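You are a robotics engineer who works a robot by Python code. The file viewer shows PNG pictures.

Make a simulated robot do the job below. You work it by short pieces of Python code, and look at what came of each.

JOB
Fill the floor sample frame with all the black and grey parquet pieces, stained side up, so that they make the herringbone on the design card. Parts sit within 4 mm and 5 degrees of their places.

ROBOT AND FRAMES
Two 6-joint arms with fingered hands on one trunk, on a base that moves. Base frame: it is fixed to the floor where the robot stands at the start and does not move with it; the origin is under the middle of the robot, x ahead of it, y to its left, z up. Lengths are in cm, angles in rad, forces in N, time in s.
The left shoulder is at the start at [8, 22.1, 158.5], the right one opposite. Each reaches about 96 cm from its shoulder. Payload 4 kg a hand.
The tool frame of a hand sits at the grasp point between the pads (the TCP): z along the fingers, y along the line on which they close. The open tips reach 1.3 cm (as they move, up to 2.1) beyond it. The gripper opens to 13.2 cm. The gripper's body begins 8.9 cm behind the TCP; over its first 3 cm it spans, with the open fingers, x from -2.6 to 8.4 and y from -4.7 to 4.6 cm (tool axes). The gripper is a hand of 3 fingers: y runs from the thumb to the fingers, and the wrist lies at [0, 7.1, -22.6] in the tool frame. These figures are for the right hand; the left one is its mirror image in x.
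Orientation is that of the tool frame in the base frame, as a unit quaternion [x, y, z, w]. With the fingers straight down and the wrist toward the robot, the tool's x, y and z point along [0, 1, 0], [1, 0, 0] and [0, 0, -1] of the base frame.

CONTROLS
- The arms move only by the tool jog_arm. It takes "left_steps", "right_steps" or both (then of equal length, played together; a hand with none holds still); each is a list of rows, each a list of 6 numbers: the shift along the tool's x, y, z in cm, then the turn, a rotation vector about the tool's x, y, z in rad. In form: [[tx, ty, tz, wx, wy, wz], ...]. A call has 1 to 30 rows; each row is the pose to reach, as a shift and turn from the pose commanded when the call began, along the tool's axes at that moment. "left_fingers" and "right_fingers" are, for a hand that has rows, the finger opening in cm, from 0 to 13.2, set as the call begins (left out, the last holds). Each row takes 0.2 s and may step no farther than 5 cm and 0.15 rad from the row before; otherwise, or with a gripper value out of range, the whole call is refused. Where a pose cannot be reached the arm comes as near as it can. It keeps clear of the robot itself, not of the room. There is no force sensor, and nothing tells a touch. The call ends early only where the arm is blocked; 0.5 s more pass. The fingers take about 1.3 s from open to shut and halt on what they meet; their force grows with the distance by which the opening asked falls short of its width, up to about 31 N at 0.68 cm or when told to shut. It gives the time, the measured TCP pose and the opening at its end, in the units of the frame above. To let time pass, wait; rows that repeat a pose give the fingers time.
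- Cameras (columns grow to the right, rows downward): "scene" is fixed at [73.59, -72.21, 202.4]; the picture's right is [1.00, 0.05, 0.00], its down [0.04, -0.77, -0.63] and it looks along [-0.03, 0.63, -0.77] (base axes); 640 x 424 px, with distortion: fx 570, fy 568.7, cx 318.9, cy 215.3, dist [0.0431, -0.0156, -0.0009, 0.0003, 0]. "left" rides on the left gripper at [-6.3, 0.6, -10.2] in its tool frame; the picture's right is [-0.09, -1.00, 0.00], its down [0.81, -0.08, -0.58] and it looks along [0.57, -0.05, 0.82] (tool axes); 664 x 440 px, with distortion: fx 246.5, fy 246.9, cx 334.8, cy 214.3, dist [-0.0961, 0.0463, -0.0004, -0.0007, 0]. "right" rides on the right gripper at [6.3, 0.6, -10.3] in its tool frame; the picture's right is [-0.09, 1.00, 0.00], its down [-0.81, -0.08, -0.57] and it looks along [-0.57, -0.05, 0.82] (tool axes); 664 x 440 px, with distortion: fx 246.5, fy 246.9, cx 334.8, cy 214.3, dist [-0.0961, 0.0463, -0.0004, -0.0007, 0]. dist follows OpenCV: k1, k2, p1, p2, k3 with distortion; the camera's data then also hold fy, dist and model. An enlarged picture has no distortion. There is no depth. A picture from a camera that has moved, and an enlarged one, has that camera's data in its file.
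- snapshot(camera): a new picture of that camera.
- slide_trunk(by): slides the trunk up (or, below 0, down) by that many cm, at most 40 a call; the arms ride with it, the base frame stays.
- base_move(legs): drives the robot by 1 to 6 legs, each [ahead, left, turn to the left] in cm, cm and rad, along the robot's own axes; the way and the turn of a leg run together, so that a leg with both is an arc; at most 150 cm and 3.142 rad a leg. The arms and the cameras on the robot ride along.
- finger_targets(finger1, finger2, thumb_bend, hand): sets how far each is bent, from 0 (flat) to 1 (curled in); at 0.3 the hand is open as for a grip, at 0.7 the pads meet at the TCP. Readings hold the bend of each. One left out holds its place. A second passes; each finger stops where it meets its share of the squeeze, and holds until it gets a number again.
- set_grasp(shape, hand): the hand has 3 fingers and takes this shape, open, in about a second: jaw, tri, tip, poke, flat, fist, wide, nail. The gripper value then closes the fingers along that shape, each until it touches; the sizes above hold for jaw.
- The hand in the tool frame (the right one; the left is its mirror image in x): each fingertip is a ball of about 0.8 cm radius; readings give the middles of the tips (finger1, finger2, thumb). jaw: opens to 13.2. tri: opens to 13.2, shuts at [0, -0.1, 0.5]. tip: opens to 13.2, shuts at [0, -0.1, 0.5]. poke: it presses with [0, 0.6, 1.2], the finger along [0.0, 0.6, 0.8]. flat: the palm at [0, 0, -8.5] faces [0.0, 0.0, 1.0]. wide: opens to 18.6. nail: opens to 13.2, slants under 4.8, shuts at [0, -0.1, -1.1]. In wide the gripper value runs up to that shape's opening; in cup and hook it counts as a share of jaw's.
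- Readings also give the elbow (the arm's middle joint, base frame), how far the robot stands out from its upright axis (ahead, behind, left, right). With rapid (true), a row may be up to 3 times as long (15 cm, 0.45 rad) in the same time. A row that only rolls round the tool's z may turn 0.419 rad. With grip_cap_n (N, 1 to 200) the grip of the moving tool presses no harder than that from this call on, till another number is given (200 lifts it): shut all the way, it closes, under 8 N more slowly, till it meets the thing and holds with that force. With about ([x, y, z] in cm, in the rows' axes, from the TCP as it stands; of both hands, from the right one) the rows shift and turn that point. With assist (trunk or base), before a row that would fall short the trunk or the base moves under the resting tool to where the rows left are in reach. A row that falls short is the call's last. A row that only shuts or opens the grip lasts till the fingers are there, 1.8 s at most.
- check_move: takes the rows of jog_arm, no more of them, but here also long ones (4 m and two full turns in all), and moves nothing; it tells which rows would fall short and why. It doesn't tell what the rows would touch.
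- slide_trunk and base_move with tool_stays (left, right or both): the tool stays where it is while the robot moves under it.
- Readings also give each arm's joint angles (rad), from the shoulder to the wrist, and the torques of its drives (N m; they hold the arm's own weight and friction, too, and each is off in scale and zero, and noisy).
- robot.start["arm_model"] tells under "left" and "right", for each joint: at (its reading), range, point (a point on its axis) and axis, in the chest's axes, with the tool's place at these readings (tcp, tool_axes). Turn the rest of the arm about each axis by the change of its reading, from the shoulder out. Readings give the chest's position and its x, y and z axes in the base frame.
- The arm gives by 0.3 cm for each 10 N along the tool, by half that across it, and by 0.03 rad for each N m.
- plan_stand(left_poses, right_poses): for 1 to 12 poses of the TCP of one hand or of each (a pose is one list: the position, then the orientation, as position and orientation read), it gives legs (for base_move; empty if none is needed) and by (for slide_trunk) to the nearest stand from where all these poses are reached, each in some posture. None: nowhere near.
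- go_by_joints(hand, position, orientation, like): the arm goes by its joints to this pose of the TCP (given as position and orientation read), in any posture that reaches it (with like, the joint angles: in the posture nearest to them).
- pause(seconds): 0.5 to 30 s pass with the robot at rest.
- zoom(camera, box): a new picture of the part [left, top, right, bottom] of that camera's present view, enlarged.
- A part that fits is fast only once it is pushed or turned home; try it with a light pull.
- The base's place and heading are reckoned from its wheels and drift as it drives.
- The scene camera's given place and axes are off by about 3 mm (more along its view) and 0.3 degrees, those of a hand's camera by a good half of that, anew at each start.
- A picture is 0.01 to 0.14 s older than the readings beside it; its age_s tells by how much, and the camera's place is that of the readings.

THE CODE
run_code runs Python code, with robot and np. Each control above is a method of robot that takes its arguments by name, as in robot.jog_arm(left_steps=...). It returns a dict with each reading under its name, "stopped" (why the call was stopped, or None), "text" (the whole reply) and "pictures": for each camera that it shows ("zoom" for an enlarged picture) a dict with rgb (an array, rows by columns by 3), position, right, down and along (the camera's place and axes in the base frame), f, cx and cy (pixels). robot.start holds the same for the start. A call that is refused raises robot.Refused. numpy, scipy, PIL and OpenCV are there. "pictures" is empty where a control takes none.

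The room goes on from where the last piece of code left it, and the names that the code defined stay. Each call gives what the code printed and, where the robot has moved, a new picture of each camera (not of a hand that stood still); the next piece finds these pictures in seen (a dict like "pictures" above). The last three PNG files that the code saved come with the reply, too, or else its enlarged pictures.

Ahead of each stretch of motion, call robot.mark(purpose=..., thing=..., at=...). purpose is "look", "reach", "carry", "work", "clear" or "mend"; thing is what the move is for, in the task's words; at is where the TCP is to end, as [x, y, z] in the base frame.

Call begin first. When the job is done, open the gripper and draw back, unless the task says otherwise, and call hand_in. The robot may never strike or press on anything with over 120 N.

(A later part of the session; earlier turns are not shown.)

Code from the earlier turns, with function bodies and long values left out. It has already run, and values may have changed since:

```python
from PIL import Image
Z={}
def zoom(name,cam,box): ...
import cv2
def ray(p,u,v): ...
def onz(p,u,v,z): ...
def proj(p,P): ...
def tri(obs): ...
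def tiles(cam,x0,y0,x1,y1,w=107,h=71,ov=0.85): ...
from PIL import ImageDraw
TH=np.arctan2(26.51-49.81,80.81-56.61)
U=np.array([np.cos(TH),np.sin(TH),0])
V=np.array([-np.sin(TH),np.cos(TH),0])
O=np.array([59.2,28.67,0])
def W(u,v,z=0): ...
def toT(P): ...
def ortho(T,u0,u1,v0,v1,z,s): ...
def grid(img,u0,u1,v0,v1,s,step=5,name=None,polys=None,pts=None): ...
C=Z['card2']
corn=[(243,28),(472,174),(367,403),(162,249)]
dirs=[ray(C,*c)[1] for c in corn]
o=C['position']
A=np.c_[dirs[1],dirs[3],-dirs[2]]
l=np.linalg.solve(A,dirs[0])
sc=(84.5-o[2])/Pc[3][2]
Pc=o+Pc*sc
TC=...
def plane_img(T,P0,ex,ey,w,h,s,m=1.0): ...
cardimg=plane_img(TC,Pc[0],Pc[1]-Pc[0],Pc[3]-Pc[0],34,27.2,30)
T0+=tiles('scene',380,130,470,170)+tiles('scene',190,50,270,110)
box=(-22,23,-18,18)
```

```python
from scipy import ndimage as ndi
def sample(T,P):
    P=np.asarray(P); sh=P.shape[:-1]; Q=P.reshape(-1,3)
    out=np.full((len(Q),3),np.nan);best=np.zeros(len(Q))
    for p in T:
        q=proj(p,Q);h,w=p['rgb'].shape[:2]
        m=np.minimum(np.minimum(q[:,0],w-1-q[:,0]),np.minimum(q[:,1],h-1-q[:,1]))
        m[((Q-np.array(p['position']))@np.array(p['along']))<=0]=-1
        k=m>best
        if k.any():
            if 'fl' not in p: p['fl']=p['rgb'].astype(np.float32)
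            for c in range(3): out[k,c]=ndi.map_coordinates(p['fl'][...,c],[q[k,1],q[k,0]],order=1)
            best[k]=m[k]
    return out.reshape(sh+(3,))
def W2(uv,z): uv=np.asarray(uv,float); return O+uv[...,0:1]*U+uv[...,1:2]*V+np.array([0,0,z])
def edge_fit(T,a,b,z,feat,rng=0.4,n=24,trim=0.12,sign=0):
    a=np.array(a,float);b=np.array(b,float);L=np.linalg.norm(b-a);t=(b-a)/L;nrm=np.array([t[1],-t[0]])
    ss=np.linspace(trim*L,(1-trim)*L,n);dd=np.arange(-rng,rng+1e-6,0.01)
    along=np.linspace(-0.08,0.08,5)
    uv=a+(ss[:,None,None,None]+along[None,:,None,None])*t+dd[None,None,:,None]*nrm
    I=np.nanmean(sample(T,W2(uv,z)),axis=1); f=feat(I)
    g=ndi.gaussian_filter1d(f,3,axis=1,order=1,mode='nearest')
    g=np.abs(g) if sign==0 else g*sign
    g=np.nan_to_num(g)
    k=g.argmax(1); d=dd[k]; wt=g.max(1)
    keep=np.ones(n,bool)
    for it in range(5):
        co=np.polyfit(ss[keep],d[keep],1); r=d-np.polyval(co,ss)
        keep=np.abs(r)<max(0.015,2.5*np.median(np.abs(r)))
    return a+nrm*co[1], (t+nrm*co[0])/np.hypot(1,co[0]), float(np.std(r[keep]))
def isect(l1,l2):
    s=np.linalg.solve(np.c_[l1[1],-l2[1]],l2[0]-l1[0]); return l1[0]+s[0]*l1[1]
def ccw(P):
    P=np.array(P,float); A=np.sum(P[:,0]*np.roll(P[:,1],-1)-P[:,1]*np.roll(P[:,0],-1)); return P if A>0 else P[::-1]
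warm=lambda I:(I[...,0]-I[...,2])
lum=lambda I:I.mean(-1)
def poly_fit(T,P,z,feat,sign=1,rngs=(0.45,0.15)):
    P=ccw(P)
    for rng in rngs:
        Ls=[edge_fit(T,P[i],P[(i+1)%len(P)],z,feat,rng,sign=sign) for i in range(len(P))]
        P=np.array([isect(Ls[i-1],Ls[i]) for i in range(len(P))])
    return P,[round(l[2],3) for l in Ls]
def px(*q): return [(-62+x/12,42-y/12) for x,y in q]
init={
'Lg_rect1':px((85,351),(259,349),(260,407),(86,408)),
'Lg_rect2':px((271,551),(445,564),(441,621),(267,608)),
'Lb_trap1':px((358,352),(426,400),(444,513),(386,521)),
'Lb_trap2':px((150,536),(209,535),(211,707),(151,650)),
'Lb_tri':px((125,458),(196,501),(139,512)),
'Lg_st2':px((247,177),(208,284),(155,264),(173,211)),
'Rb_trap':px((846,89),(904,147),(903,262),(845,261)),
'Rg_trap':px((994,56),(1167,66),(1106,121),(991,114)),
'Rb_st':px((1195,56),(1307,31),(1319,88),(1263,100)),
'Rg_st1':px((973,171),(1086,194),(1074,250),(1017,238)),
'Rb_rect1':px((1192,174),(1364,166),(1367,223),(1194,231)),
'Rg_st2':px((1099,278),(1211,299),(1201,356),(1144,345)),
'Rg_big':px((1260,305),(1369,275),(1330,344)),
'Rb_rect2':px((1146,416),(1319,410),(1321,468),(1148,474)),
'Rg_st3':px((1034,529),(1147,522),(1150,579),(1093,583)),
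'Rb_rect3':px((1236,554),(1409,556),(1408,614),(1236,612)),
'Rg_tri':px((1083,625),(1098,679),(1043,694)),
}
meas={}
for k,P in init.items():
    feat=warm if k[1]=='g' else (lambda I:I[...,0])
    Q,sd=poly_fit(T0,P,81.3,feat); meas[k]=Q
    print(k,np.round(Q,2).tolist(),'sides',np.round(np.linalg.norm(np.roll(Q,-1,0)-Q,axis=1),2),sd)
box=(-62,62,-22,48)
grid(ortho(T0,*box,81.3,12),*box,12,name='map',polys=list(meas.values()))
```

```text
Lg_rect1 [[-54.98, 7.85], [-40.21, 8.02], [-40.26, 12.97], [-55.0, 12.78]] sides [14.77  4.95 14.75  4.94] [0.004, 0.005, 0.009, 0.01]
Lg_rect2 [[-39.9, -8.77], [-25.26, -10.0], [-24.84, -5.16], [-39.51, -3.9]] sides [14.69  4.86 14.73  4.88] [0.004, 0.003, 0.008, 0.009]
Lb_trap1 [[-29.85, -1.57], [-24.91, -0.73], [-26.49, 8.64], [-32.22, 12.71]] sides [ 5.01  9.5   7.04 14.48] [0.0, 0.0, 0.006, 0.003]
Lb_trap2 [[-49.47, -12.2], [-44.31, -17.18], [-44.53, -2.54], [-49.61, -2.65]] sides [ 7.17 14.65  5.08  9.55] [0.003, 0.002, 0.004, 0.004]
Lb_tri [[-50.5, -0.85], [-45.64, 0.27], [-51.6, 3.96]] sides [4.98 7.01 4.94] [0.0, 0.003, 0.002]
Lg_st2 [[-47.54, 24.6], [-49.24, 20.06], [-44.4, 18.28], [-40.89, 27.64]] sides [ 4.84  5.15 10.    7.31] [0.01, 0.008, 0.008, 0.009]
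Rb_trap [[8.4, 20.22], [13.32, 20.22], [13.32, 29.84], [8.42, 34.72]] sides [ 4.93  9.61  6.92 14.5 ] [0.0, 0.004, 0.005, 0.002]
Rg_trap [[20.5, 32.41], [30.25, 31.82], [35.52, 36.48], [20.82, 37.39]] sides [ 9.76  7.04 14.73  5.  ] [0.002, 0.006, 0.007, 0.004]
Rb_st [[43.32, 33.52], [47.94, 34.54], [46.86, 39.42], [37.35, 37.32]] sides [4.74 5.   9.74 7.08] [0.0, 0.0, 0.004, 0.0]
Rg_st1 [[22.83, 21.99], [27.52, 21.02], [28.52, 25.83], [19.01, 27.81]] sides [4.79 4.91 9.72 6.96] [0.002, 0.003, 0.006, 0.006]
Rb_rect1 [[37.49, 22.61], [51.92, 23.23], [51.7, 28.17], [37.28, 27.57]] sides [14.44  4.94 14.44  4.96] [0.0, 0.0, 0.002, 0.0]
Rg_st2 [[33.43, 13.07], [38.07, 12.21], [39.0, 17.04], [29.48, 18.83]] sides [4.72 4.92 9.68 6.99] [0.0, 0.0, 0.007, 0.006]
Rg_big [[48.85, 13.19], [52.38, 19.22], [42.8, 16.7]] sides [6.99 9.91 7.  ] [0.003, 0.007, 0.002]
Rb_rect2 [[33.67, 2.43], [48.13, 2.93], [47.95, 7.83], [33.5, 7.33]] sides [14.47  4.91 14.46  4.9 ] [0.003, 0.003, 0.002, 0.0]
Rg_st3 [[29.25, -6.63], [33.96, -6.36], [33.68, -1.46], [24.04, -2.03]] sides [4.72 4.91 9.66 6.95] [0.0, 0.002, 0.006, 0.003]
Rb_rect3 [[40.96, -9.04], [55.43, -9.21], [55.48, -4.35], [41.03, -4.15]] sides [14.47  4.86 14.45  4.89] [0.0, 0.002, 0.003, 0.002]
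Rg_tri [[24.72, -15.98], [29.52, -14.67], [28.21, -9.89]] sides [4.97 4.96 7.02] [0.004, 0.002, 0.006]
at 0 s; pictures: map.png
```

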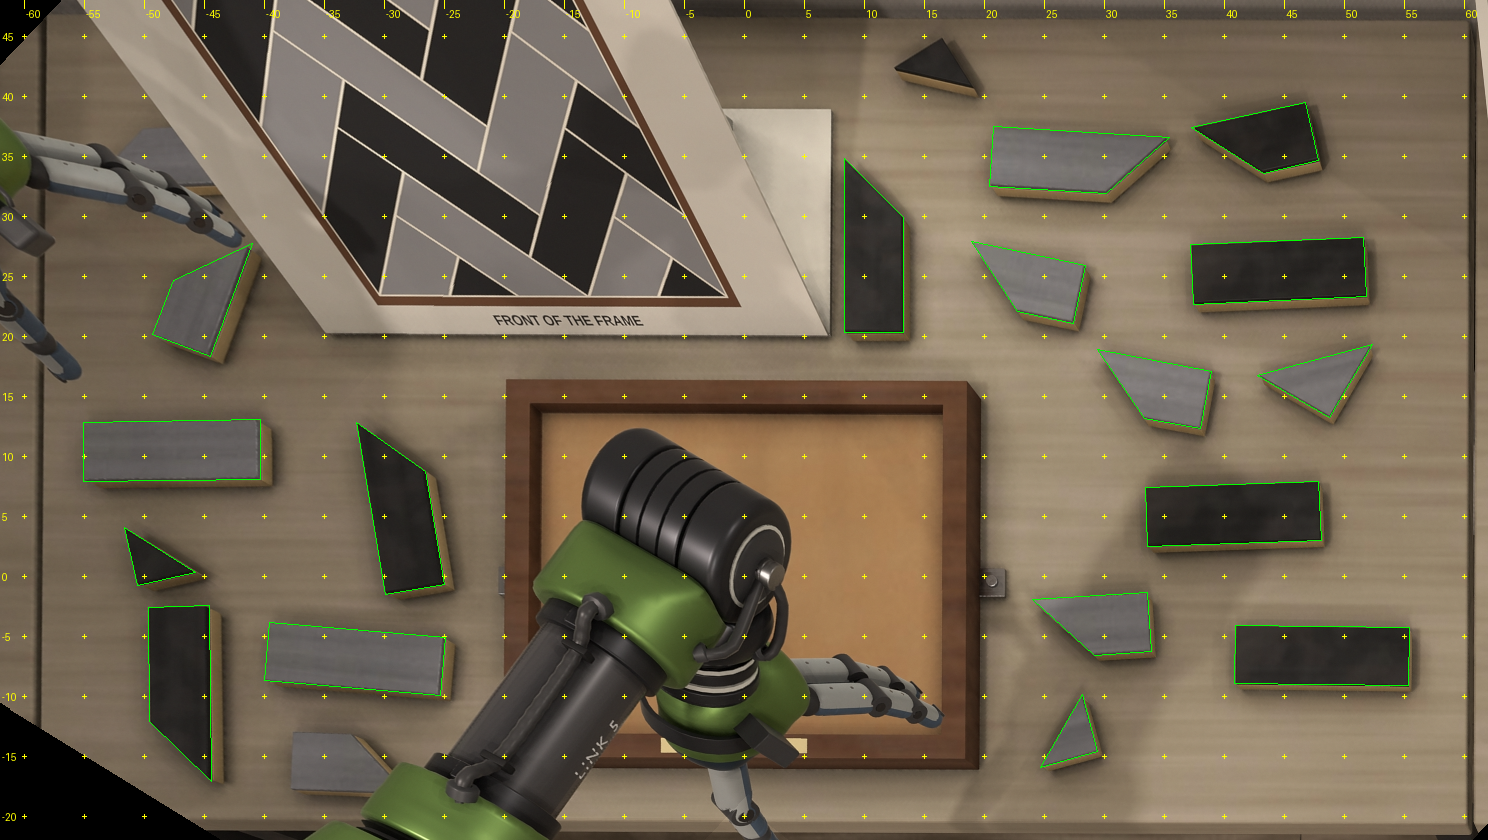

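```python
CAMT=toT(Z['card']['position']);print('cam',CAMT)
R_=lambda I:I[...,0]
def show(n,l): print(n,np.round(l[0],3),round(float(np.degrees(np.arctan2(l[1][1],l[1][0]))),2),round(l[2],4))
z=81.3
E={}
E['in_back_top']=edge_fit(T0,(-17,14.4),(16,14.3),z,R_,0.3)
E['in_back_bot']=edge_fit(T0,(-16,13.6),(16,13.55),z,R_,0.3)
E['in_left_top']=edge_fit(T0,(-17.9,0),(-17.85,14),z,R_,0.3)
E['in_left_bot']=edge_fit(T0,(-16.9,2),(-16.85,13),z,R_,0.3)
E['in_right']=edge_fit(T0,(16.45,-10),(16.55,13),z,R_,0.3)
E['in_front']=edge_fit(T0,(4,-13.15),(16,-13.2),z,R_,0.3)
E['out_back']=edge_fit(T0,(-19,16.4),(18,16.25),z,lum,0.3)
E['out_left']=edge_fit(T0,(-19.95,1.5),(-19.85,16),z,lum,0.3)
E['out_right_top']=edge_fit(T0,(18.45,-15),(18.55,16),z,R_,0.3)
E['out_right_bot']=edge_fit(T0,(19.6,-16),(19.7,14),z,lum,0.3)
E['out_front_top']=edge_fit(T0,(5,-15.15),(18,-15.2),z,R_,0.3)
E['out_front_bot']=edge_fit(T0,(5,-16.05),(19,-16.1),z,lum,0.3)
for k,l in E.items(): show(k,l)
c=lambda a,b:isect(E[a],E[b])
BR=c('in_back_top','in_right');BL=c('in_back_top','in_left_top');FR=c('in_front','in_right');BLb=c('in_back_bot','in_left_bot')
print(BL,BR,FR,np.linalg.norm(BR-BL),np.linalg.norm(BR-FR))
print('depth',(BL-BLb)/(BL-CAMT)*121.1)
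oBR=c('out_back','out_right_top');oBL=c('out_back','out_left');oFR=c('out_front_top','out_right_top');oFRb=c('out_front_bot','out_right_bot')
print(np.linalg.norm(oBR-oBL),np.linalg.norm(oBR-oFR),'height',(oFR-oFRb)/(oFR-CAMT)*121.1)
zoom('a','scene',[395,335,435,372]); zoom('b','right',[550,100,640,170]); zoom('c','right',[470,130,560,200])
```

```text
cam [ 80.3350029 -62.6907793]
in_back_top [-17.     14.407] -0.22 0.0035
in_back_bot [-16.     13.565] -0.25 0.0038
in_left_top [-17.942   0.   ] 89.62 0.0059
in_left_bot [-16.886   2.   ] 89.64 0.0046
in_right [ 16.476 -10.   ] 89.77 0.0077
in_front [  4.   -13.19] -0.17 0.004
out_back [-19.     16.398] -0.22 0.0038
out_left [-19.934   1.5  ] 89.61 0.0049
out_right_top [ 18.449 -15.   ] 89.77 0.0081
out_right_bot [ 19.625 -16.   ] 89.77 0.0059
out_front_top [  5.    -15.178] -0.18 0.0041
out_front_bot [  5.    -16.093] -0.19 0.0036
[-17.84652563  14.41007907] [16.5717922  14.27847136] [ 16.46327712 -13.22663479] 34.41856944386148 27.505320209973668
depth [1.27460592 1.32239856]
38.40385267881415 31.470771706108497 height [2.30231441 2.35322182]
a {'position': array([ 73.59, -72.21, 202.4 ]), 'right': array([0.999 , 0.0452, 0.    ]), 'down': array([ 0.035 , -0.7732, -0.6332]), 'along': array([-0.0286,  0.6326, -0.774 ]), 'f': 6517.6, 'cx': -775.4, 'cy': -1368.3, 'age_s': 0.091, 'rgb': (422, 640, 3)}
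b {'position': array([ 57.3 ,   5.74, 108.85]), 'right': array([ 0.9957, -0.0923, -0.001 ]), 'down': array([-0.0749, -0.8138,  0.5762]), 'along': array([-0.054 , -0.5736, -0.8173]), 'f': 1455.5, 'cx': -1269.8, 'cy': 709.2, 'age_s': 0.025, 'rgb': (441, 664, 3)}
c {'position': array([ 57.3 ,   5.74, 108.85]), 'right': array([ 0.9957, -0.0923, -0.001 ]), 'down': array([-0.0749, -0.8138,  0.5762]), 'along': array([-0.054 , -0.5736, -0.8173]), 'f': 1469.0, 'cx': -790.1, 'cy': 527.6, 'age_s': 0.025, 'rgb': (441, 664, 3)}
at 0 s; pictures: a.png, b.png, c.png
```

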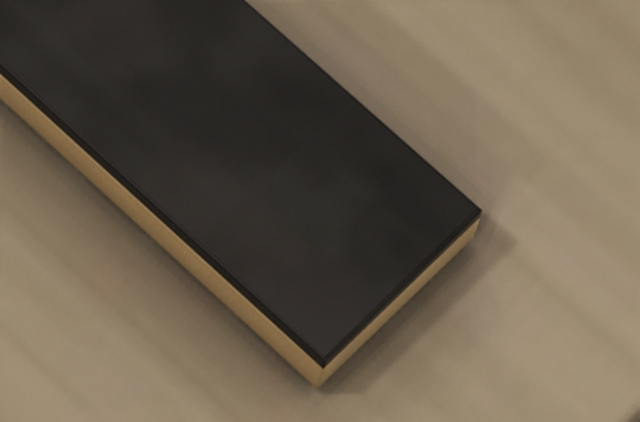

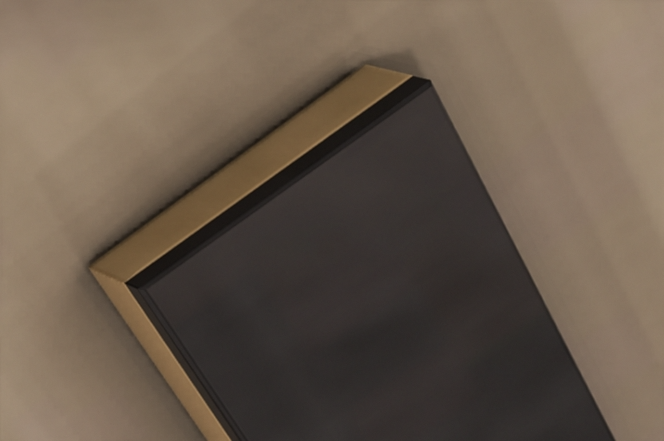

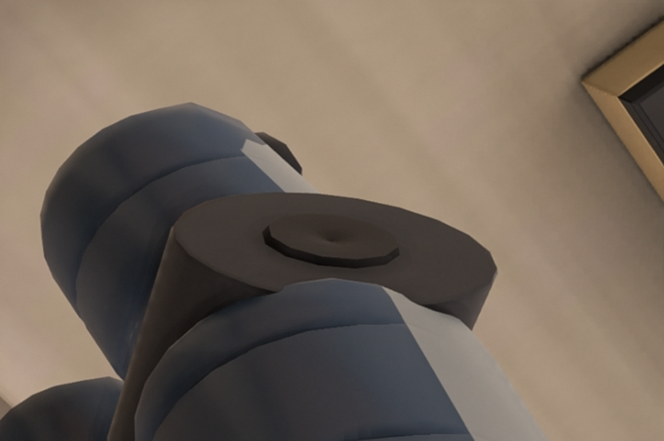

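```python
from scipy.spatial.transform import Rotation as Rot
AM=robot.start['arm_model']
JI=[0,1,3,4,5,6]
def rodr(a,t):
    K=np.array([[0,-a[2],a[1]],[a[2],0,-a[0]],[-a[1],a[0],0]]); return np.eye(3)+np.sin(t)*K+(1-np.cos(t))*K@K
KM={}
for h in ('left','right'):
    m=AM[h]; ax=np.array(m['axis'])[JI]; ax=ax/np.linalg.norm(ax,axis=1)[:,None]
    R0=np.array(m['tool_axes']).T; u_,_,vt=np.linalg.svd(R0); R0=u_@vt
    KM[h]=dict(at=np.array(m['at'])[JI],rng=np.array(m['range'])[JI],pt=np.array(m['point'])[JI],ax=ax,tcp=np.array(m['tcp']),R0=R0)
def fk(h,q,full=False):
    m=KM[h];R=np.eye(3);t=np.zeros(3);pts=[];axs=[]
    for i in range(6):
        pts.append(R@m['pt'][i]+t);axs.append(R@m['ax'][i])
        Ri=rodr(m['ax'][i],q[i]-m['at'][i]); t=t+R@(m['pt'][i]-Ri@m['pt'][i]); R=R@Ri
    p=R@m['tcp']+t; Rt=R@m['R0']
    return (p,Rt,np.array(pts),np.array(axs)) if full else (p,Rt)
def logR(R):
    c=np.clip((np.trace(R)-1)/2,-1,1);t=np.arccos(c)
    if t>3.1: return Rot.from_matrix(R).as_rotvec()
    v=np.array([R[2,1]-R[1,2],R[0,2]-R[2,0],R[1,0]-R[0,1]])/2
    return v if t<1e-6 else v*t/np.sin(t)
def ik(h,p,R,q0,it=40,lim=True):
    q=np.array(q0,float);m=KM[h]
    for k in range(it):
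        pp,RR,pts,axs=fk(h,q,True)
        e=np.r_[p-pp,20*logR(R@RR.T)]
        if np.linalg.norm(e)<0.01: return q,True
        J=np.r_[np.cross(axs,pp-pts).T,20*axs.T]
        dq=J.T@np.linalg.solve(J@J.T+0.3*np.eye(6),e)
        n=np.abs(dq).max()
        if n>0.5: dq*=0.5/n
        q=q+dq
        if lim: q=np.clip(q,m['rng'][:,0],m['rng'][:,1])
    return q,np.linalg.norm(e)<0.05
def Rdown(yaw):
    # yaw: heading of the tool's y axis (thumb -> fingers)
    y=np.array([np.cos(yaw),np.sin(yaw),0]);z=np.array([0,0,-1.]);return np.c_[np.cross(y,z),y,z]
for h in ('left','right'):
    p,R,pts,axs=fk(h,np.zeros(6),True); print(h,np.round(p,1),'\n',np.round(pts,1),'\n',np.round(axs,2),'\n',np.round(R,2))
rs=np.random.RandomState(0)
def allik(h,p,R,n=14):
    S=[];m=KM[h]
    for k in range(n):
        q0=m['rng'][:,0]+rs.rand(6)*(m['rng'][:,1]-m['rng'][:,0]); q0[0]*=0.3;q0[1]=0.6;q0[2]=1.0
        q,ok=ik(h,p,R,q0)
        if ok and not any(np.abs(q-s).max()<0.05 for s in S): S.append(q)
    return S
for p in ([55,0,-76],[50,-30,-76],[55,0,-62]):
    print(p)
    for yaw in range(-180,180,30):
        print(yaw,[np.round(s,2).tolist() for s in allik('right',np.array(p,float),Rdown(np.radians(yaw)))])
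```

```text
left [ 16.9  22.  -93.4] 
 [[  7.5  21.8  10.4]
 [  7.5  21.8   0.1]
 [ 11.4  21.9 -37.4]
 [  7.7  21.9 -48.4]
 [  7.7  21.9 -71.6]
 [  7.8  22.  -78.6]] 
 [[-0. -0.  1.]
 [ 0. -1. -0.]
 [ 0. -1. -0.]
 [-0. -0.  1.]
 [ 0. -1. -0.]
 [-0. -0.  1.]] 
 [[-0.    0.76  0.65]
 [ 1.   -0.    0.  ]
 [ 0.    0.65 -0.76]]
right [ 16.9 -22.2 -93.5] 
 [[  7.5 -22.4  10.4]
 [  7.5 -22.3   0. ]
 [ 11.4 -22.3 -37.5]
 [  7.7 -22.3 -48.4]
 [  7.7 -22.2 -71.7]
 [  7.8 -22.2 -78.7]] 
 [[ 0.  0. -1.]
 [ 0. -1. -0.]
 [ 0. -1. -0.]
 [ 0.  0. -1.]
 [-0. -1. -0.]
 [ 0.  0. -1.]] 
 [[-0.    0.76  0.65]
 [ 1.   -0.    0.  ]
 [ 0.    0.65 -0.76]]
[55, 0, -76]
-180 [[-0.5, 0.41, 0.62, 2.44, 0.51, 1.03], [-0.51, 0.41, 0.62, -0.7, -0.51, -2.11]]
-150 [[-0.43, 0.38, 0.68, 0.17, -0.37, 2.91]]
-120 [[-0.35, 0.45, 0.55, -2.32, 0.6, -1.29], [-0.35, 0.45, 0.55, 0.82, -0.6, 1.85]]
-90 []
-60 []
-30 []
0 []
30 []
60 []
90 []
120 []
150 []
[50, -30, -76]
-180 [[0.22, 0.05, 1.14, 0.28, -0.52, 2.73]]
-150 [[0.3, 0.11, 1.07, 0.71, -0.8, 1.9], [0.3, 0.11, 1.07, -2.43, 0.8, -1.24]]
-120 [[0.34, 0.21, 0.93, 0.77, -1.13, 1.41]]
-90 [[0.34, 0.36, 0.71, 0.66, -1.39, 1.0], [0.34, 0.36, 0.71, -2.48, 1.39, -2.14]]
-60 [[0.29, 0.55, 0.38, 0.45, -1.49, 0.58], [0.29, 0.55, 0.38, -2.69, 1.49, -2.56]]
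-30 []
0 []
30 []
60 [[0.04, 0.41, 0.63, -0.61, -1.44, -0.87], [0.04, 0.41, 0.63, 2.53, 1.44, 2.27]]
90 [[0.02, 0.26, 0.87, 2.39, 1.23, 1.86], [0.02, 0.26, 0.87, -0.75, -1.23, -1.28]]
120 [[0.04, 0.14, 1.03, -0.76, -0.91, -1.73], [0.04, 0.14, 1.03, 2.38, 0.91, 1.41]]
150 [[0.12, 0.06, 1.12, -0.48, -0.59, -2.41], [0.12, 0.06, 1.12, 2.66, 0.59, 0.73]]
[55, 0, -62]
-180 [[-0.51, 0.22, 1.35, -0.38, -0.98, -2.52], [-0.5, 0.22, 1.35, 2.76, 0.98, 0.62]]
-150 []
-120 [[-0.35, 0.24, 1.32, -2.65, 1.05, -0.83], [-0.35, 0.24, 1.33, 0.49, -1.05, 2.31]]
-90 [[-0.31, 0.33, 1.19, -2.46, 1.34, -1.36], [-0.31, 0.33, 1.19, 0.68, -1.34, 1.78]]
-60 [[-0.31, 0.45, 1.01, 0.68, -1.63, 1.34], [-0.31, 0.45, 1.01, -2.46, 1.63, -1.81]]
-30 [[-0.34, 0.59, 0.79, 0.53, -1.84, 0.88], [-0.34, 0.59, 0.79, -2.61, 1.84, -2.26]]
0 [[-0.39, 0.7, 0.57, 0.26, -1.93, 0.4]]
30 [[-0.45, 0.75, 0.49, -0.05, -1.94, -0.07]]
60 [[-0.51, 0.67, 0.64, 2.78, 1.91, 2.59], [-0.51, 0.67, 0.64, -0.36, -1.91, -0.55]]
90 [[-0.55, 0.54, 0.86, -0.59, -1.78, -1.03], [-0.55, 0.54, 0.86, 2.55, 1.78, 2.11]]
120 [[-0.57, 0.41, 1.07, 2.44, 1.54, 1.66], [-0.57, 0.41, 1.07, -0.7, -1.54, -1.48]]
150 [[-0.56, 0.3, 1.24, 2.5, 1.24, 1.2], [-0.56, 0.3, 1.24, -0.64, -1.24, -1.94]]
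at 0 s; pictures: none, as the robot has not moved
```

```python
from scipy.optimize import least_squares
SC=Z['card']; C0=SC['position']
def inset(P,d):
    P=ccw(P);n=len(P);Ls=[]
    for i in range(n):
        t=P[(i+1)%n]-P[i];t=t/np.linalg.norm(t);Ls.append((P[i]+d*np.array([-t[1],t[0]]),t))
    return np.array([isect(Ls[i-1],Ls[i]) for i in range(n)])
SH={'rect':[(0,0),(3,0),(3,1),(0,1)],'trapA':[(0,0),(3,0),(2,1),(0,1)],'trapB':[(0,0),(3,0),(3,1),(1,1)],
    'stA':[(0,0),(2,0),(1,1),(0,1)],'stB':[(0,0),(2,0),(2,1),(1,1)],
    'tri':[(0,0),(2**.5,0),(.5**.5,.5**.5)],'big':[(0,0),(2,0),(1,1)]}
def centroid(P):
    P=np.array(P,float);x,y=P.T;x1,y1=np.roll(P,-1,0).T;c=x*y1-x1*y;return np.array([((x+x1)*c).sum(),((y+y1)*c).sum()])/(3*c.sum())
def R2(t): return np.array([[np.cos(t),-np.sin(t)],[np.sin(t),np.cos(t)]])
def shape(s,w0,d):
    P=np.array(SH[s],float)*w0; return inset(P-centroid(P),d/2)
def match(Q,w0=4.83,d=0.1):
    Q=ccw(Q);best=[]
    for s in SH:
        M=shape(s,w0,d)
        if len(M)!=len(Q): continue
        for k in range(len(Q)):
            Qk=np.roll(Q,-k,0);a=M-M.mean(0);b=Qk-Qk.mean(0)
            th=np.arctan2((a[:,0]*b[:,1]-a[:,1]*b[:,0]).sum(),(a*b).sum());c=Qk.mean(0)-R2(th)@M.mean(0)
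            best.append((np.abs(M@R2(th).T+c-Qk).max(),s,c,th,Qk))
    return min(best,key=lambda x:x[0])
mm={k:match(Q) for k,Q in meas.items()}
for k,m in mm.items(): print(k,m[1],np.round(m[2],2),round(np.degrees(m[3]),1),round(m[0],2))
keys=list(mm)
def rebp(uv,z,rv):
    d=W2(uv,81.3)-C0; d=d@Rot.from_rotvec(rv).as_matrix().T
    return toT(C0+d*((z-C0[2])/d[...,2:3]))
def res(x):
    rv=np.r_[x[0:2],0];w0,db,dg,s=x[2:6];out=[]
    for j,k in enumerate(keys):
        _,sh,c,th,Q=mm[k];M=shape(sh,w0,db if k[1]=='b' else dg)@R2(th+x[6+3*j+2]).T+c+x[6+3*j:6+3*j+2]
        n=len(Q)
        for i in range(n):
            t=M[(i+1)%n]-M[i];t/=np.linalg.norm(t);nr=np.array([t[1],-t[0]])
            near=(CAMT-M[i])@nr>0
            pts=np.array([Q[i]*.8+Q[(i+1)%n]*.2,Q[i]*.2+Q[(i+1)%n]*.8])
            out+=list((rebp(pts,81.3-(s if near else 0),rv)-M[i])@nr)
    return np.r_[out,x[0:2]*1.0]
x0=np.r_[0,0,4.83,.1,.1,.3,np.zeros(3*len(keys))]
r=least_squares(res,x0,loss='soft_l1',f_scale=0.02);print(np.round(r.x[:6],4),np.std(r.fun))
cov=np.linalg.inv(r.jac.T@r.jac)*np.var(r.fun);print(np.sqrt(np.diag(cov))[:6])
rv=np.r_[r.x[:2],0]
q=rebp(np.array([BL,BR,FR]),82.3+0.08,rv);print(np.linalg.norm(q[0]-q[1]),np.linalg.norm(q[1]-q[2]),'nominal',r.x[2]/2**.5*np.array([10,8]))
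zoom('a','scene',[0,230,260,424]); zoom('b','right',[0,0,300,200]); zoom('c','scene',[335,120,440,205])
```

```text
Lg_rect1 rect [-47.62  10.4 ] 0.7 0.2
Lg_rect2 rect [-32.38  -6.96] -4.8 0.17
Lb_trap1 trapB [-28.54   4.83] -80.5 0.15
Lb_trap2 trapB [-46.82  -8.73] 90.9 0.23
Lb_tri tri [-49.24   1.14] 148.1 0.23
Lg_st2 stA [-45.22  22.69] 69.6 0.34
Rb_trap trapB [10.7  26.34] -90.0 0.13
Rg_trap trapB [26.88 34.68] 176.5 0.28
Rb_st stA [43.67 36.43] -167.5 0.22
Rg_st1 stA [24.38 24.45] 168.3 0.14
Rb_rect1 rect [44.6  25.39] -177.6 0.12
Rg_st2 stA [34.9  15.58] 169.4 0.13
Rg_big big [48.01 16.38] -165.2 0.26
Rb_rect2 rect [40.81  5.13] -178.0 0.09
Rg_st3 stA [30.07 -3.86] -176.6 0.13
Rb_rect3 rect [48.22 -6.69] -0.7 0.08
Rg_tri tri [ 27.48 -13.51] -119.8 0.22
[ 2.500e-03 -3.200e-03  4.835e+00  1.020e-01  8.360e-02  3.476e-01] 0.004602450518623335
[0.00035876 0.00029859 0.00240136 0.00419695 0.00389252 0.00504749]
34.173769790294386 27.367364298303624 nominal [34.18865721 27.35092577]
a {'position': array([ 73.59, -72.21, 202.4 ]), 'right': array([0.999 , 0.0452, 0.    ]), 'down': array([ 0.035 , -0.7732, -0.6332]), 'along': array([-0.0286,  0.6326, -0.774 ]), 'f': 1244.6, 'cx': 713.7, 'cy': -32.3, 'age_s': 0.091, 'rgb': (422, 640, 3)}
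b {'position': array([ 57.3 ,   5.74, 108.85]), 'right': array([ 0.9957, -0.0923, -0.001 ]), 'down': array([-0.0749, -0.8138,  0.5762]), 'along': array([-0.054 , -0.5736, -0.8173]), 'f': 516.5, 'cx': 723.8, 'cy': 470.4, 'age_s': 0.025, 'rgb': (441, 664, 3)}
c {'position': array([ 73.59, -72.21, 202.4 ]), 'right': array([0.999 , 0.0452, 0.    ]), 'down': array([ 0.035 , -0.7732, -0.6332]), 'along': array([-0.0286,  0.6326, -0.774 ]), 'f': 2829.9, 'cx': -20.1, 'cy': 473.4, 'age_s': 0.091, 'rgb': (422, 640, 3)}
at 0 s; pictures: a.png, b.png, c.png
```

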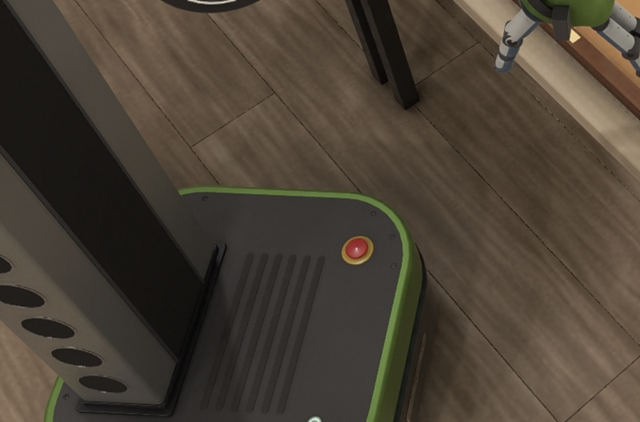

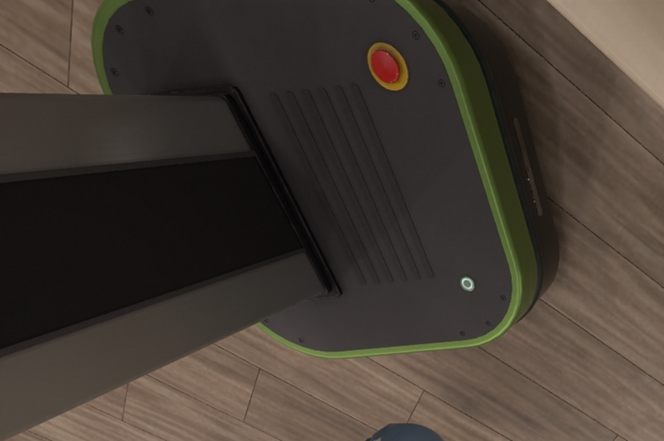

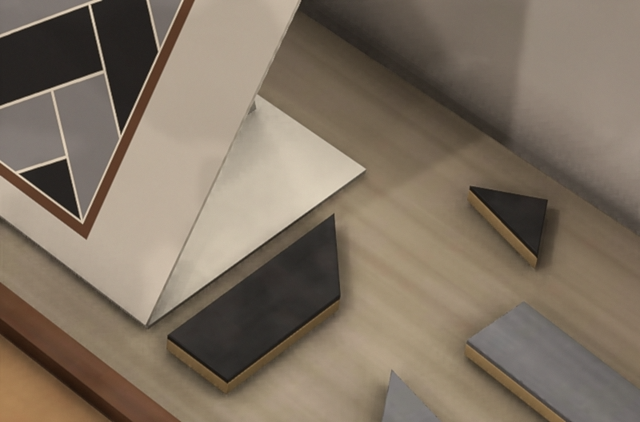

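```python
TL=[robot.zoom(camera='left',box=b)['pictures']['zoom'] for b in ([215,220,335,310],[270,190,390,270],[220,260,360,350])]
box=(-62,-30,12,52); grid(ortho(TL+[Z['l1']],*box,81.3,24),*box,24,step=2,name='a')
zoom('b','left',[200,220,360,350])
# card corners
cd=Z['card']
bl=onz(cd,134,251,80.15); br=onz(Z['c'],148,325,80.15); print('card bottom',toT(bl),toT(br))
up=(Pc[0]-Pc[3]);up/=np.linalg.norm(up); ex=(br-bl)/np.linalg.norm(br-bl); nrm=np.cross(ex,up)
for uv in [(218,13),(497,184)]:
    o,d=ray(cd,*uv); P=o+d*((bl-o)@nrm)/(d@nrm); print('top',toT(P),P[2])
print('plate',toT(onz(Z['c'],365,170,80.15)))
print('table back',toT(onz(Z['c'],420,88,80)),toT(onz(Z['c'],640,235,80)))
S0=robot.start['pictures']['scene'];R0p=robot.start['pictures']['right']
print('estop',tri([(S0,155,345),(R0p,181,30)]))
for uv in [(222,246),(172,410),(80,410)]: print('col',onz(Z['a'],*uv,27))
print('leg',toT(onz(Z['a'],410,106,0)),toT(onz(Z['a'],380,84,0)))
zoom('c','scene',[380,90,600,260])
```

```text
b {'position': array([ 44.87,  53.07, 108.81]), 'right': array([-9.958e-01, -9.210e-02,  3.000e-04]), 'down': array([-0.0751,  0.8143,  0.5757]), 'along': array([-0.0532,  0.5731, -0.8177]), 'f': 799.1, 'cx': 517.9, 'cy': -18.6, 'age_s': 0.036, 'rgb': (441, 664, 3)}
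card bottom [-35.64760212  21.04094704] [ 6.41637475 20.96085573]
top [-33.68841367  34.39749156] 107.82922089617419
top [ 7.60707104 34.34862616] 107.8908818596767
plate [ 6.59909794 39.75218647]
table back [ 4.02434892 47.8705288 ] [21.54947439 47.70321164]
estop (array([14.02392783, 14.08350968, 24.05931553]), [0.0, 0.0])
col [-5.99730411 12.43581973 27.        ]
col [ -5.58689722 -12.84034189  27.        ]
col [-18.55204181 -13.42695303  27.        ]
leg [-55.08250376 -14.83151307] [-63.34319754 -16.14897274]
c {'position': array([ 73.59, -72.21, 202.4 ]), 'right': array([0.999 , 0.0452, 0.    ]), 'down': array([ 0.035 , -0.7732, -0.6332]), 'along': array([-0.0286,  0.6326, -0.774 ]), 'f': 1416.3, 'cx': -101.6, 'cy': 311.0, 'age_s': 0.091, 'rgb': (422, 640, 3)}
at 0 s; pictures: a.png, b.png, c.png
```

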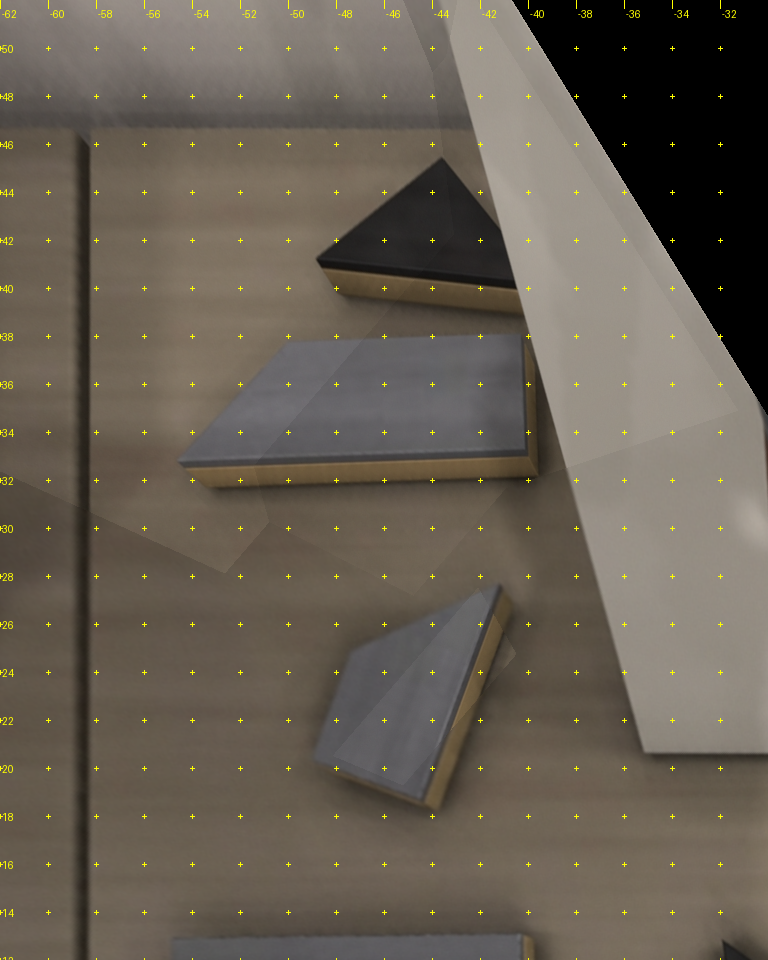

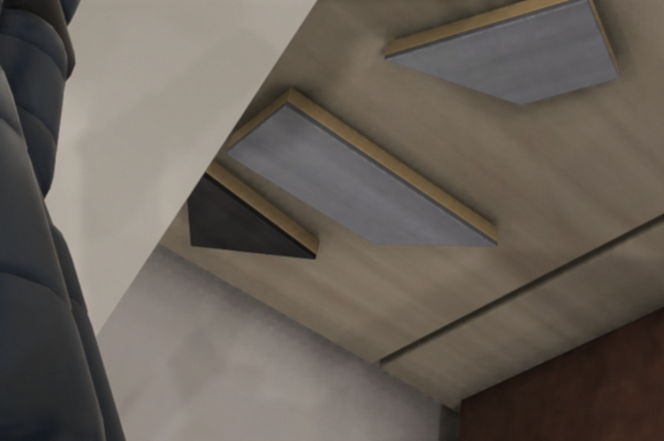

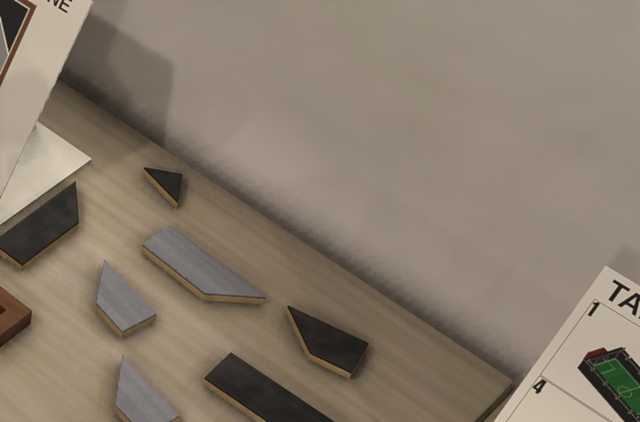

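```python
W0=4.835; DL=0.095; A_=W0/2**.5
slots_a={1:('g',[(-5,4),(-3,4),(-5,2)]),2:('b',[(-5,2),(-3,4),(-2,3),(-5,0)]),3:('g',[(-5,0),(-3,2),(-2,1),(-5,-2)]),
4:('b',[(-5,-2),(-3,0),(-2,-1),(-5,-4)]),5:('g',[(-5,-4),(-3,-2),(-2,-3),(-3,-4)]),6:('b',[(-3,-4),(-2,-3),(-1,-4)]),
7:('g',[(-3,-2),(-2,-1),(1,-4),(-1,-4)]),8:('b',[(-3,0),(-2,1),(1,-2),(0,-3)]),9:('g',[(-3,2),(-2,3),(1,0),(0,-1)]),
10:('b',[(-3,4),(-1,4),(1,2),(0,1)]),11:('g',[(-1,4),(1,4),(0,3)]),12:('g',[(0,3),(1,4),(3,4),(1,2)]),
13:('b',[(0,1),(3,4),(4,3),(1,0)]),14:('g',[(0,-1),(3,2),(4,1),(1,-2)]),15:('b',[(0,-3),(3,0),(4,-1),(1,-4)]),
16:('g',[(1,-4),(3,-2),(4,-3),(3,-4)]),17:('b',[(3,-4),(4,-3),(5,-4)]),18:('g',[(3,-2),(4,-1),(5,-2),(5,-4)]),
19:('b',[(3,0),(4,1),(5,0),(5,-2)]),20:('g',[(3,2),(4,3),(5,2),(5,0)]),21:('b',[(3,4),(5,4),(5,2)])}
SL={}
for k,(c,P) in slots_a.items():
    m=match(np.array(P)*A_,W0,0); SL[k]=dict(col=c,sh=m[1],c=m[2],th=m[3]); print(k,c,m[1],np.round(m[2],2),round(np.degrees(m[3])),round(m[0],3))
PC={k:dict(col=k[1],sh=m[1],c=m[2],th=m[3]) for k,m in mm.items()}
for k,Q in {'Lg_trap':[(-54.6,32.8),(-40.1,33.3),(-40.3,38.1),(-49.9,37.7)],'Lb_big':[(-48.85,41.2),(-39.3,40.2),(-43.6,45.5)],
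            'Rb_tri':[(12.5,42.3),(19.2,40.7),(16.45,44.8)],'Lg_st1':[(-37.7,-17.8),(-28.1,-18.1),(-32.7,-13.2),(-37.6,-13.05)]}.items():
    m=match(Q);PC[k]=dict(col=k[1],sh=m[1],c=m[2],th=m[3]);print(k,m[1],m[2],np.degrees(m[3]),m[0])
# analytic IK
GEO={}
for h in KM:
    p,R,pts,axs=fk(h,np.zeros(6),True); m=KM[h]
    GEO[h]=dict(sh=pts[1].copy(),wt=R.T@(pts[4]-p),up=pts[2]-pts[1],fo=pts[4]-pts[2],R0=R,s=np.sign(axs[0,2]))
    print(h,GEO[h]['wt'],GEO[h]['up'],GEO[h]['fo'])
def aik(h,p,R,flip=False):
    g=GEO[h];w=p+R@g['wt']-g['sh'];az=np.arctan2(w[1],w[0]);r=np.hypot(w[0],w[1]);D=np.hypot(r,w[2])
    l1=np.hypot(g['up'][0],g['up'][2]);l2=np.hypot(g['fo'][0],g['fo'][2]);a1=np.arctan2(g['up'][0],-g['up'][2]);a2=np.arctan2(g['fo'][0],-g['fo'][2])
    c=(D*D-l1*l1-l2*l2)/(2*l1*l2)
    if c>1: return None
    e=np.arccos(max(c,-1));t1=np.arctan2(r,-w[2])-np.arctan2(l2*np.sin(e),l1+l2*np.cos(e))
    q2=t1-a1;q3=t1+e-a2-q2
    Rf=rodr([0,0,1],az)@rodr([0,-1,0],q2+q3); M=Rf.T@R@g['R0'].T   # Rz(s q4) Ry(-q5) Rz(s q6)
    b=np.arccos(np.clip(M[2,2],-1,1));a=np.arctan2(M[1,2],M[0,2]);cc=np.arctan2(M[2,1],-M[2,0])
    if flip: a=(a+2*np.pi)%(2*np.pi)-np.pi;cc=(cc+2*np.pi)%(2*np.pi)-np.pi;b=-b
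    return np.array([az*g['s'],q2,q3,a*g['s'],-b,cc*g['s']])
def margin(h,q):
    if q is None: return -1
    r=KM[h]['rng'];mg=np.minimum(q-r[:,0],r[:,1]-q); mg[2]=min(mg[2],q[2]-0.35)
    return mg.min()
for h in KM: print(aik(h,KM[h]['tcp'],KM[h]['R0']),KM[h]['at'])
```

```text
1 g big [-14.82  11.4 ] 45 0.0
2 b trapB [-12.76   7.52] 45 0.0
3 g trapB [-12.76   0.68] 45 0.0
4 b trapB [-12.76  -6.15] 45 0.0
5 g stA [-11.4  -11.02] -135 0.0
6 b tri [ -6.84 -12.54] 0 0.0
7 g trapB [-4.1  -9.34] 135 0.0
8 b rect [-3.42 -3.42] 135 0.0
9 g rect [-3.42  3.42] 135 0.0
10 b trapB [-2.74  9.34] -45 0.0
11 g tri [-0.   12.54] 180 0.0
12 g stA [ 4.56 11.02] 45 0.0
13 b rect [6.84 6.84] 45 0.0
14 g rect [6.84 0.  ] -135 0.0
15 b rect [ 6.84 -6.84] 45 0.0
16 g stA [  9.12 -11.02] -135 0.0
17 b tri [ 13.68 -12.54] 0 0.0
18 g stA [14.44 -7.98] -45 0.0
19 b stA [14.44 -1.14] -45 0.0
20 g stA [14.44  5.7 ] -45 0.0
21 b big [14.82 11.4 ] -45 0.0
Lg_trap trapB [-46.31008376  35.31087673] 2.034012595543816 0.12205182412446192
Lb_big big [-43.91766955  42.29028854] -5.8959197635064164 0.09353758569091042
Rb_tri tri [16.04785943 42.59047444] -12.66506376504233 0.17633104527608268
Lg_st1 stA [-33.88855234 -15.81002784] -1.7105744871852266 0.08503970249378057
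left [-8.31099060e-03  7.06888151e+00 -2.25635703e+01] [  3.91146206   0.05203762 -37.48298089] [ -3.69797309   0.05489434 -34.20962136]
right [-9.48258590e-04  7.06873376e+00 -2.25560647e+01] [  3.91328314   0.05713659 -37.48917778] [ -3.6952108    0.05873737 -34.20882474]
[ 0.71204926  0.56285048  0.89929572 -0.47427965 -1.98170528 -0.78589506] [ 0.71262  0.56269  0.89902 -0.47473 -1.98077 -0.78732]
[-0.36738325  0.68520562  0.68615404  0.25876874 -2.02066902  0.40023879] [-0.36704  0.68487  0.68609  0.25883 -2.02022  0.40108]
at 0 s; pictures: none, as the robot has not moved
```

```python
def grip_local(sh):
    M=shape(sh,W0,DL); y0,y1=M[:,1].min(),M[:,1].max()
    gx={'rect':0,'trapB':0.0,'stA':M[:,0].min()+3.1,'tri':0,'big':0}[sh]
    return np.array([gx,(y0+y1)/2]),y1-y0
def chestpose(st,uv,z,psi):
    ub,vb,hd,zc=st; d=R2(-hd)@(np.array(uv)-[ub,vb])
    return np.array([d[0],d[1],z-zc]),Rdown(psi-hd)
def feas(h,st,uv,z,psi,lift=5,mg=0.04):
    for dz in (0,lift):
        q=aik(h,*chestpose(st,uv,z+dz,psi))
        if margin(h,q)<mg: return False
    return True
ZS=np.arange(120,159,2)
def rng_str(b): return ''.join('#' if x else '.' for x in b)
def table(ub,vb,hd=np.pi/2,pr=True):
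    out={}
    for pk,p in PC.items():
        h='left' if pk[0]=='L' else 'right'; g,wd=grip_local(p['sh'])
        for fl in (0,1):
            bp=np.array([feas(h,(ub,vb,hd,zc),p['c']+R2(p['th'])@g,80.1,p['th']+np.pi/2+fl*np.pi) for zc in ZS])
            for sk,s in SL.items():
                if (s['col'],s['sh'])!=(p['col'],p['sh']): continue
                for sym in ((0,1) if p['sh']=='rect' else (0,)):
                    th=s['th']+sym*np.pi
                    bs=np.array([feas(h,(ub,vb,hd,zc),s['c']+R2(th)@g,81.6,th+np.pi/2+fl*np.pi,lift=4) for zc in ZS])
                    out[(pk,fl,sk,sym)]=(bp,bs)
                    if pr and sym==0: print(f"{pk:9s} fl{fl} yaw{(np.degrees(p['th'])+90+fl*180+180)%360-180:5.0f} {rng_str(bp)} ->{sk:2d} yaw{(np.degrees(th)+90+fl*180+180)%360-180:5.0f} {rng_str(bs)}")
    return out
tb=table(0,-31)
```

```text
...................#
Lb_trap2  fl1 yaw    1 ...################# -> 2 yaw  -45 ...#################
Lb_trap2  fl1 yaw    1 ...################# -> 4 yaw  -45 ......##############
Lb_trap2  fl1 yaw    1 ...################# ->10 yaw -135 ####################
Lb_tri    fl0 yaw -122 ......############## -> 6 yaw   90 .................###
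Lb_tri    fl0 yaw -122 ......############## ->17 yaw   90 .............#######
Lb_tri    fl1 yaw   58 ...........######### -> 6 yaw  -90 .......#############
Lb_tri    fl1 yaw   58 ...........######### ->17 yaw  -90 .....###############
Lg_st2    fl0 yaw  160 .............#...... -> 5 yaw  -45 .........###########
Lg_st2    fl0 yaw  160 .............#...... ->12 yaw  135 ..........##########
Lg_st2    fl0 yaw  160 .............#...... ->16 yaw  -45 ..............######
Lg_st2    fl0 yaw  160 .............#...... ->18 yaw   45 ..................##
Lg_st2    fl0 yaw  160 .............#...... ->20 yaw   45 ....................
Lg_st2    fl1 yaw  -20 ###################. -> 5 yaw  135 ...........#########
Lg_st2    fl1 yaw  -20 ###################. ->12 yaw  -45 ......##############
Lg_st2    fl1 yaw  -20 ###################. ->16 yaw  135 ....################
Lg_st2    fl1 yaw  -20 ###################. ->18 yaw -135 ####################
Lg_st2    fl1 yaw  -20 ###################. ->20 yaw -135 ...................#
Rb_trap   fl0 yaw   -0 ..################.. -> 2 yaw  135 ....................
Rb_trap   fl0 yaw   -0 ..################.. -> 4 yaw  135 ...................#
Rb_trap   fl0 yaw   -0 ..################.. ->10 yaw   45 ..........##########
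Rb_trap   fl1 yaw  180 .........#######.... -> 2 yaw  -45 ....................
Rb_trap   fl1 yaw  180 .........#######.... -> 4 yaw  -45 ####################
Rb_trap   fl1 yaw  180 .........#######.... ->10 yaw -135 ......##############
Rg_trap   fl0 yaw  -94 .................... -> 3 yaw  135 ....................
Rg_trap   fl0 yaw  -94 .................... -> 7 yaw -135 ..............######
Rg_trap   fl1 yaw   86 .................... -> 3 yaw  -45 .....###############
Rg_trap   fl1 yaw   86 .................... -> 7 yaw   45 ......##############
Rb_st     fl0 yaw  -78 #############....... ->19 yaw   45 ...............#####
Rb_st     fl1 yaw  102 .................... ->19 yaw -135 ....################
Rg_st1    fl0 yaw -102 .........########### -> 5 yaw  -45 ####################
Rg_st1    fl0 yaw -102 .........########### ->12 yaw  135 ...................#
Rg_st1    fl0 yaw -102 .........########### ->16 yaw  -45 ....................
Rg_st1    fl0 yaw -102 .........########### ->18 yaw   45 ..............######
Rg_st1    fl0 yaw -102 .........########### ->20 yaw   45 ................####
Rg_st1    fl1 yaw   78 .................... -> 5 yaw  135 ...................#
Rg_st1    fl1 yaw   78 .................... ->12 yaw  -45 ####################
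Rg_st1    fl1 yaw   78 .................... ->16 yaw  135 ....................
Rg_st1    fl1 yaw   78 .................... ->18 yaw -135 ......##############
Rg_st1    fl1 yaw   78 .................... ->20 yaw -135 ...#################
Rb_rect1  fl0 yaw  -88 ###################. -> 8 yaw -135 ...........#########
Rb_rect1  fl0 yaw  -88 ###################. ->13 yaw  135 ...................#
Rb_rect1  fl0 yaw  -88 ###################. ->15 yaw  135 ....................
Rb_rect1  fl1 yaw   92 .................... -> 8 yaw   45 ........############
Rb_rect1  fl1 yaw   92 .................... ->13 yaw  -45 ####################
Rb_rect1  fl1 yaw   92 .................... ->15 yaw  -45 ....................
Rg_st2    fl0 yaw -101 ..........########## -> 5 yaw  -45 ####################
Rg_st2    fl0 yaw -101 ..........########## ->12 yaw  135 ...................#
Rg_st2    fl0 yaw -101 ..........########## ->16 yaw  -45 ....................
Rg_st2    fl0 yaw -101 ..........########## ->18 yaw   45 ..............######
Rg_st2    fl0 yaw -101 ..........########## ->20 yaw   45 ................####
Rg_st2    fl1 yaw   79 ..................#. -> 5 yaw  135 ...................#
Rg_st2    fl1 yaw   79 ..................#. ->12 yaw  -45 ####################
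Rg_st2    fl1 yaw   79 ..................#. ->16 yaw  135 ....................
Rg_st2    fl1 yaw   79 ..................#. ->18 yaw -135 ......##############
Rg_st2    fl1 yaw   79 ..................#. ->20 yaw -135 ...#################
Rg_big    fl0 yaw  -75 #################### -> 1 yaw  135 ....................
Rg_big    fl1 yaw  105 ...............##... -> 1 yaw  -45 ....................
Rb_rect2  fl0 yaw  -88 #################### -> 8 yaw -135 ...........#########
Rb_rect2  fl0 yaw  -88 #################### ->13 yaw  135 ...................#
Rb_rect2  fl0 yaw  -88 #################### ->15 yaw  135 ....................
Rb_rect2  fl1 yaw   92 ..................## -> 8 yaw   45 ........############
Rb_rect2  fl1 yaw   92 ..................## ->13 yaw  -45 ####################
Rb_rect2  fl1 yaw   92 ..................## ->15 yaw  -45 ....................
Rg_st3    fl0 yaw  -87 .......############# -> 5 yaw  -45 ####################
Rg_st3    fl0 yaw  -87 .......############# ->12 yaw  135 ...................#
Rg_st3    fl0 yaw  -87 .......############# ->16 yaw  -45 ....................
Rg_st3    fl0 yaw  -87 .......############# ->18 yaw   45 ..............######
Rg_st3    fl0 yaw  -87 .......############# ->20 yaw   45 ................####
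Rg_st3    fl1 yaw   93 ...................# -> 5 yaw  135 ...................#
Rg_st3    fl1 yaw   93 ...................# ->12 yaw  -45 ####################
Rg_st3    fl1 yaw   93 ...................# ->16 yaw  135 ....................
Rg_st3    fl1 yaw   93 ...................# ->18 yaw -135 ......##############
Rg_st3    fl1 yaw   93 ...................# ->20 yaw -135 ...#################
Rb_rect3  fl0 yaw   89 ................#### -> 8 yaw -135 ...........#########
Rb_rect3  fl0 yaw   89 ................#### ->13 yaw  135 ...................#
Rb_rect3  fl0 yaw   89 ................#### ->15 yaw  135 ....................
Rb_rect3  fl1 yaw  -91 ..################## -> 8 yaw   45 ........############
Rb_rect3  fl1 yaw  -91 ..################## ->13 yaw  -45 ####################
Rb_rect3  fl1 yaw  -91 ..################## ->15 yaw  -45 ....................
Rg_tri    fl0 yaw  -30 ...........######### ->11 yaw  -90 ####################
Rg_tri    fl1 yaw  150 ...........######### ->11 yaw   90 .................##.
Lg_trap   fl0 yaw   92 .................... -> 3 yaw  135 ...............#####
Lg_trap   fl0 yaw   92 .................... -> 7 yaw -135 .........###########
Lg_trap   fl1 yaw  -88 #############....... -> 3 yaw  -45 ....################
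Lg_trap   fl1 yaw  -88 #############....... -> 7 yaw   45 ....................
Lb_big    fl0 yaw   84 .................... ->21 yaw   45 ....................
Lb_big    fl1 yaw  -96 ########............ ->21 yaw -135 ....................
Rb_tri    fl0 yaw   77 .................... -> 6 yaw   90 ..............######
Rb_tri    fl0 yaw   77 .................... ->17 yaw   90 ..................##
Rb_tri    fl1 yaw -103 ###########......... -> 6 yaw  -90 ....################
Rb_tri    fl1 yaw -103 ###########......... ->17 yaw  -90 ........############
Lg_st1    fl0 yaw   88 ................#### -> 5 yaw  -45 .........###########
Lg_st1    fl0 yaw   88 ................#### ->12 yaw  135 ..........##########
Lg_st1    fl0 yaw   88 ................#### ->16 yaw  -45 ..............######
Lg_st1    fl0 yaw   88 ................#### ->18 yaw   45 ..................##
Lg_st1    fl0 yaw   88 ................#### ->20 yaw   45 ....................
Lg_st1    fl1 yaw  -92 .......############# -> 5 yaw  135 ...........#########
Lg_st1    fl1 yaw  -92 .......############# ->12 yaw  -45 ......##############
Lg_st1    fl1 yaw  -92 .......############# ->16 yaw  135 ....################
Lg_st1    fl1 yaw  -92 .......############# ->18 yaw -135 ####################
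Lg_st1    fl1 yaw  -92 .......############# ->20 yaw -135 ...................#
at 0 s; pictures: none, as the robot has not moved
```

```python
zoom('a','scene',[0,20,150,140]); zoom('b','scene',[190,0,300,110]); zoom('c','scene',[200,160,330,280])
```

```text
a {'position': array([ 73.59, -72.21, 202.4 ]), 'right': array([0.999 , 0.0452, 0.    ]), 'down': array([ 0.035 , -0.7732, -0.6332]), 'along': array([-0.0286,  0.6326, -0.774 ]), 'f': 2012.2, 'cx': 1154.0, 'cy': 684.9, 'age_s': 0.091, 'rgb': (422, 640, 3)}
b {'position': array([ 73.59, -72.21, 202.4 ]), 'right': array([0.999 , 0.0452, 0.    ]), 'down': array([ 0.035 , -0.7732, -0.6332]), 'along': array([-0.0286,  0.6326, -0.774 ]), 'f': 2205.0, 'cx': 604.6, 'cy': 828.9, 'age_s': 0.091, 'rgb': (422, 640, 3)}
c {'position': array([ 73.59, -72.21, 202.4 ]), 'right': array([0.999 , 0.0452, 0.    ]), 'down': array([ 0.035 , -0.7732, -0.6332]), 'along': array([-0.0286,  0.6326, -0.774 ]), 'f': 2002.7, 'cx': 508.9, 'cy': 194.6, 'age_s': 0.091, 'rgb': (422, 640, 3)}
at 0 s; pictures: a.png, b.png, c.png
```

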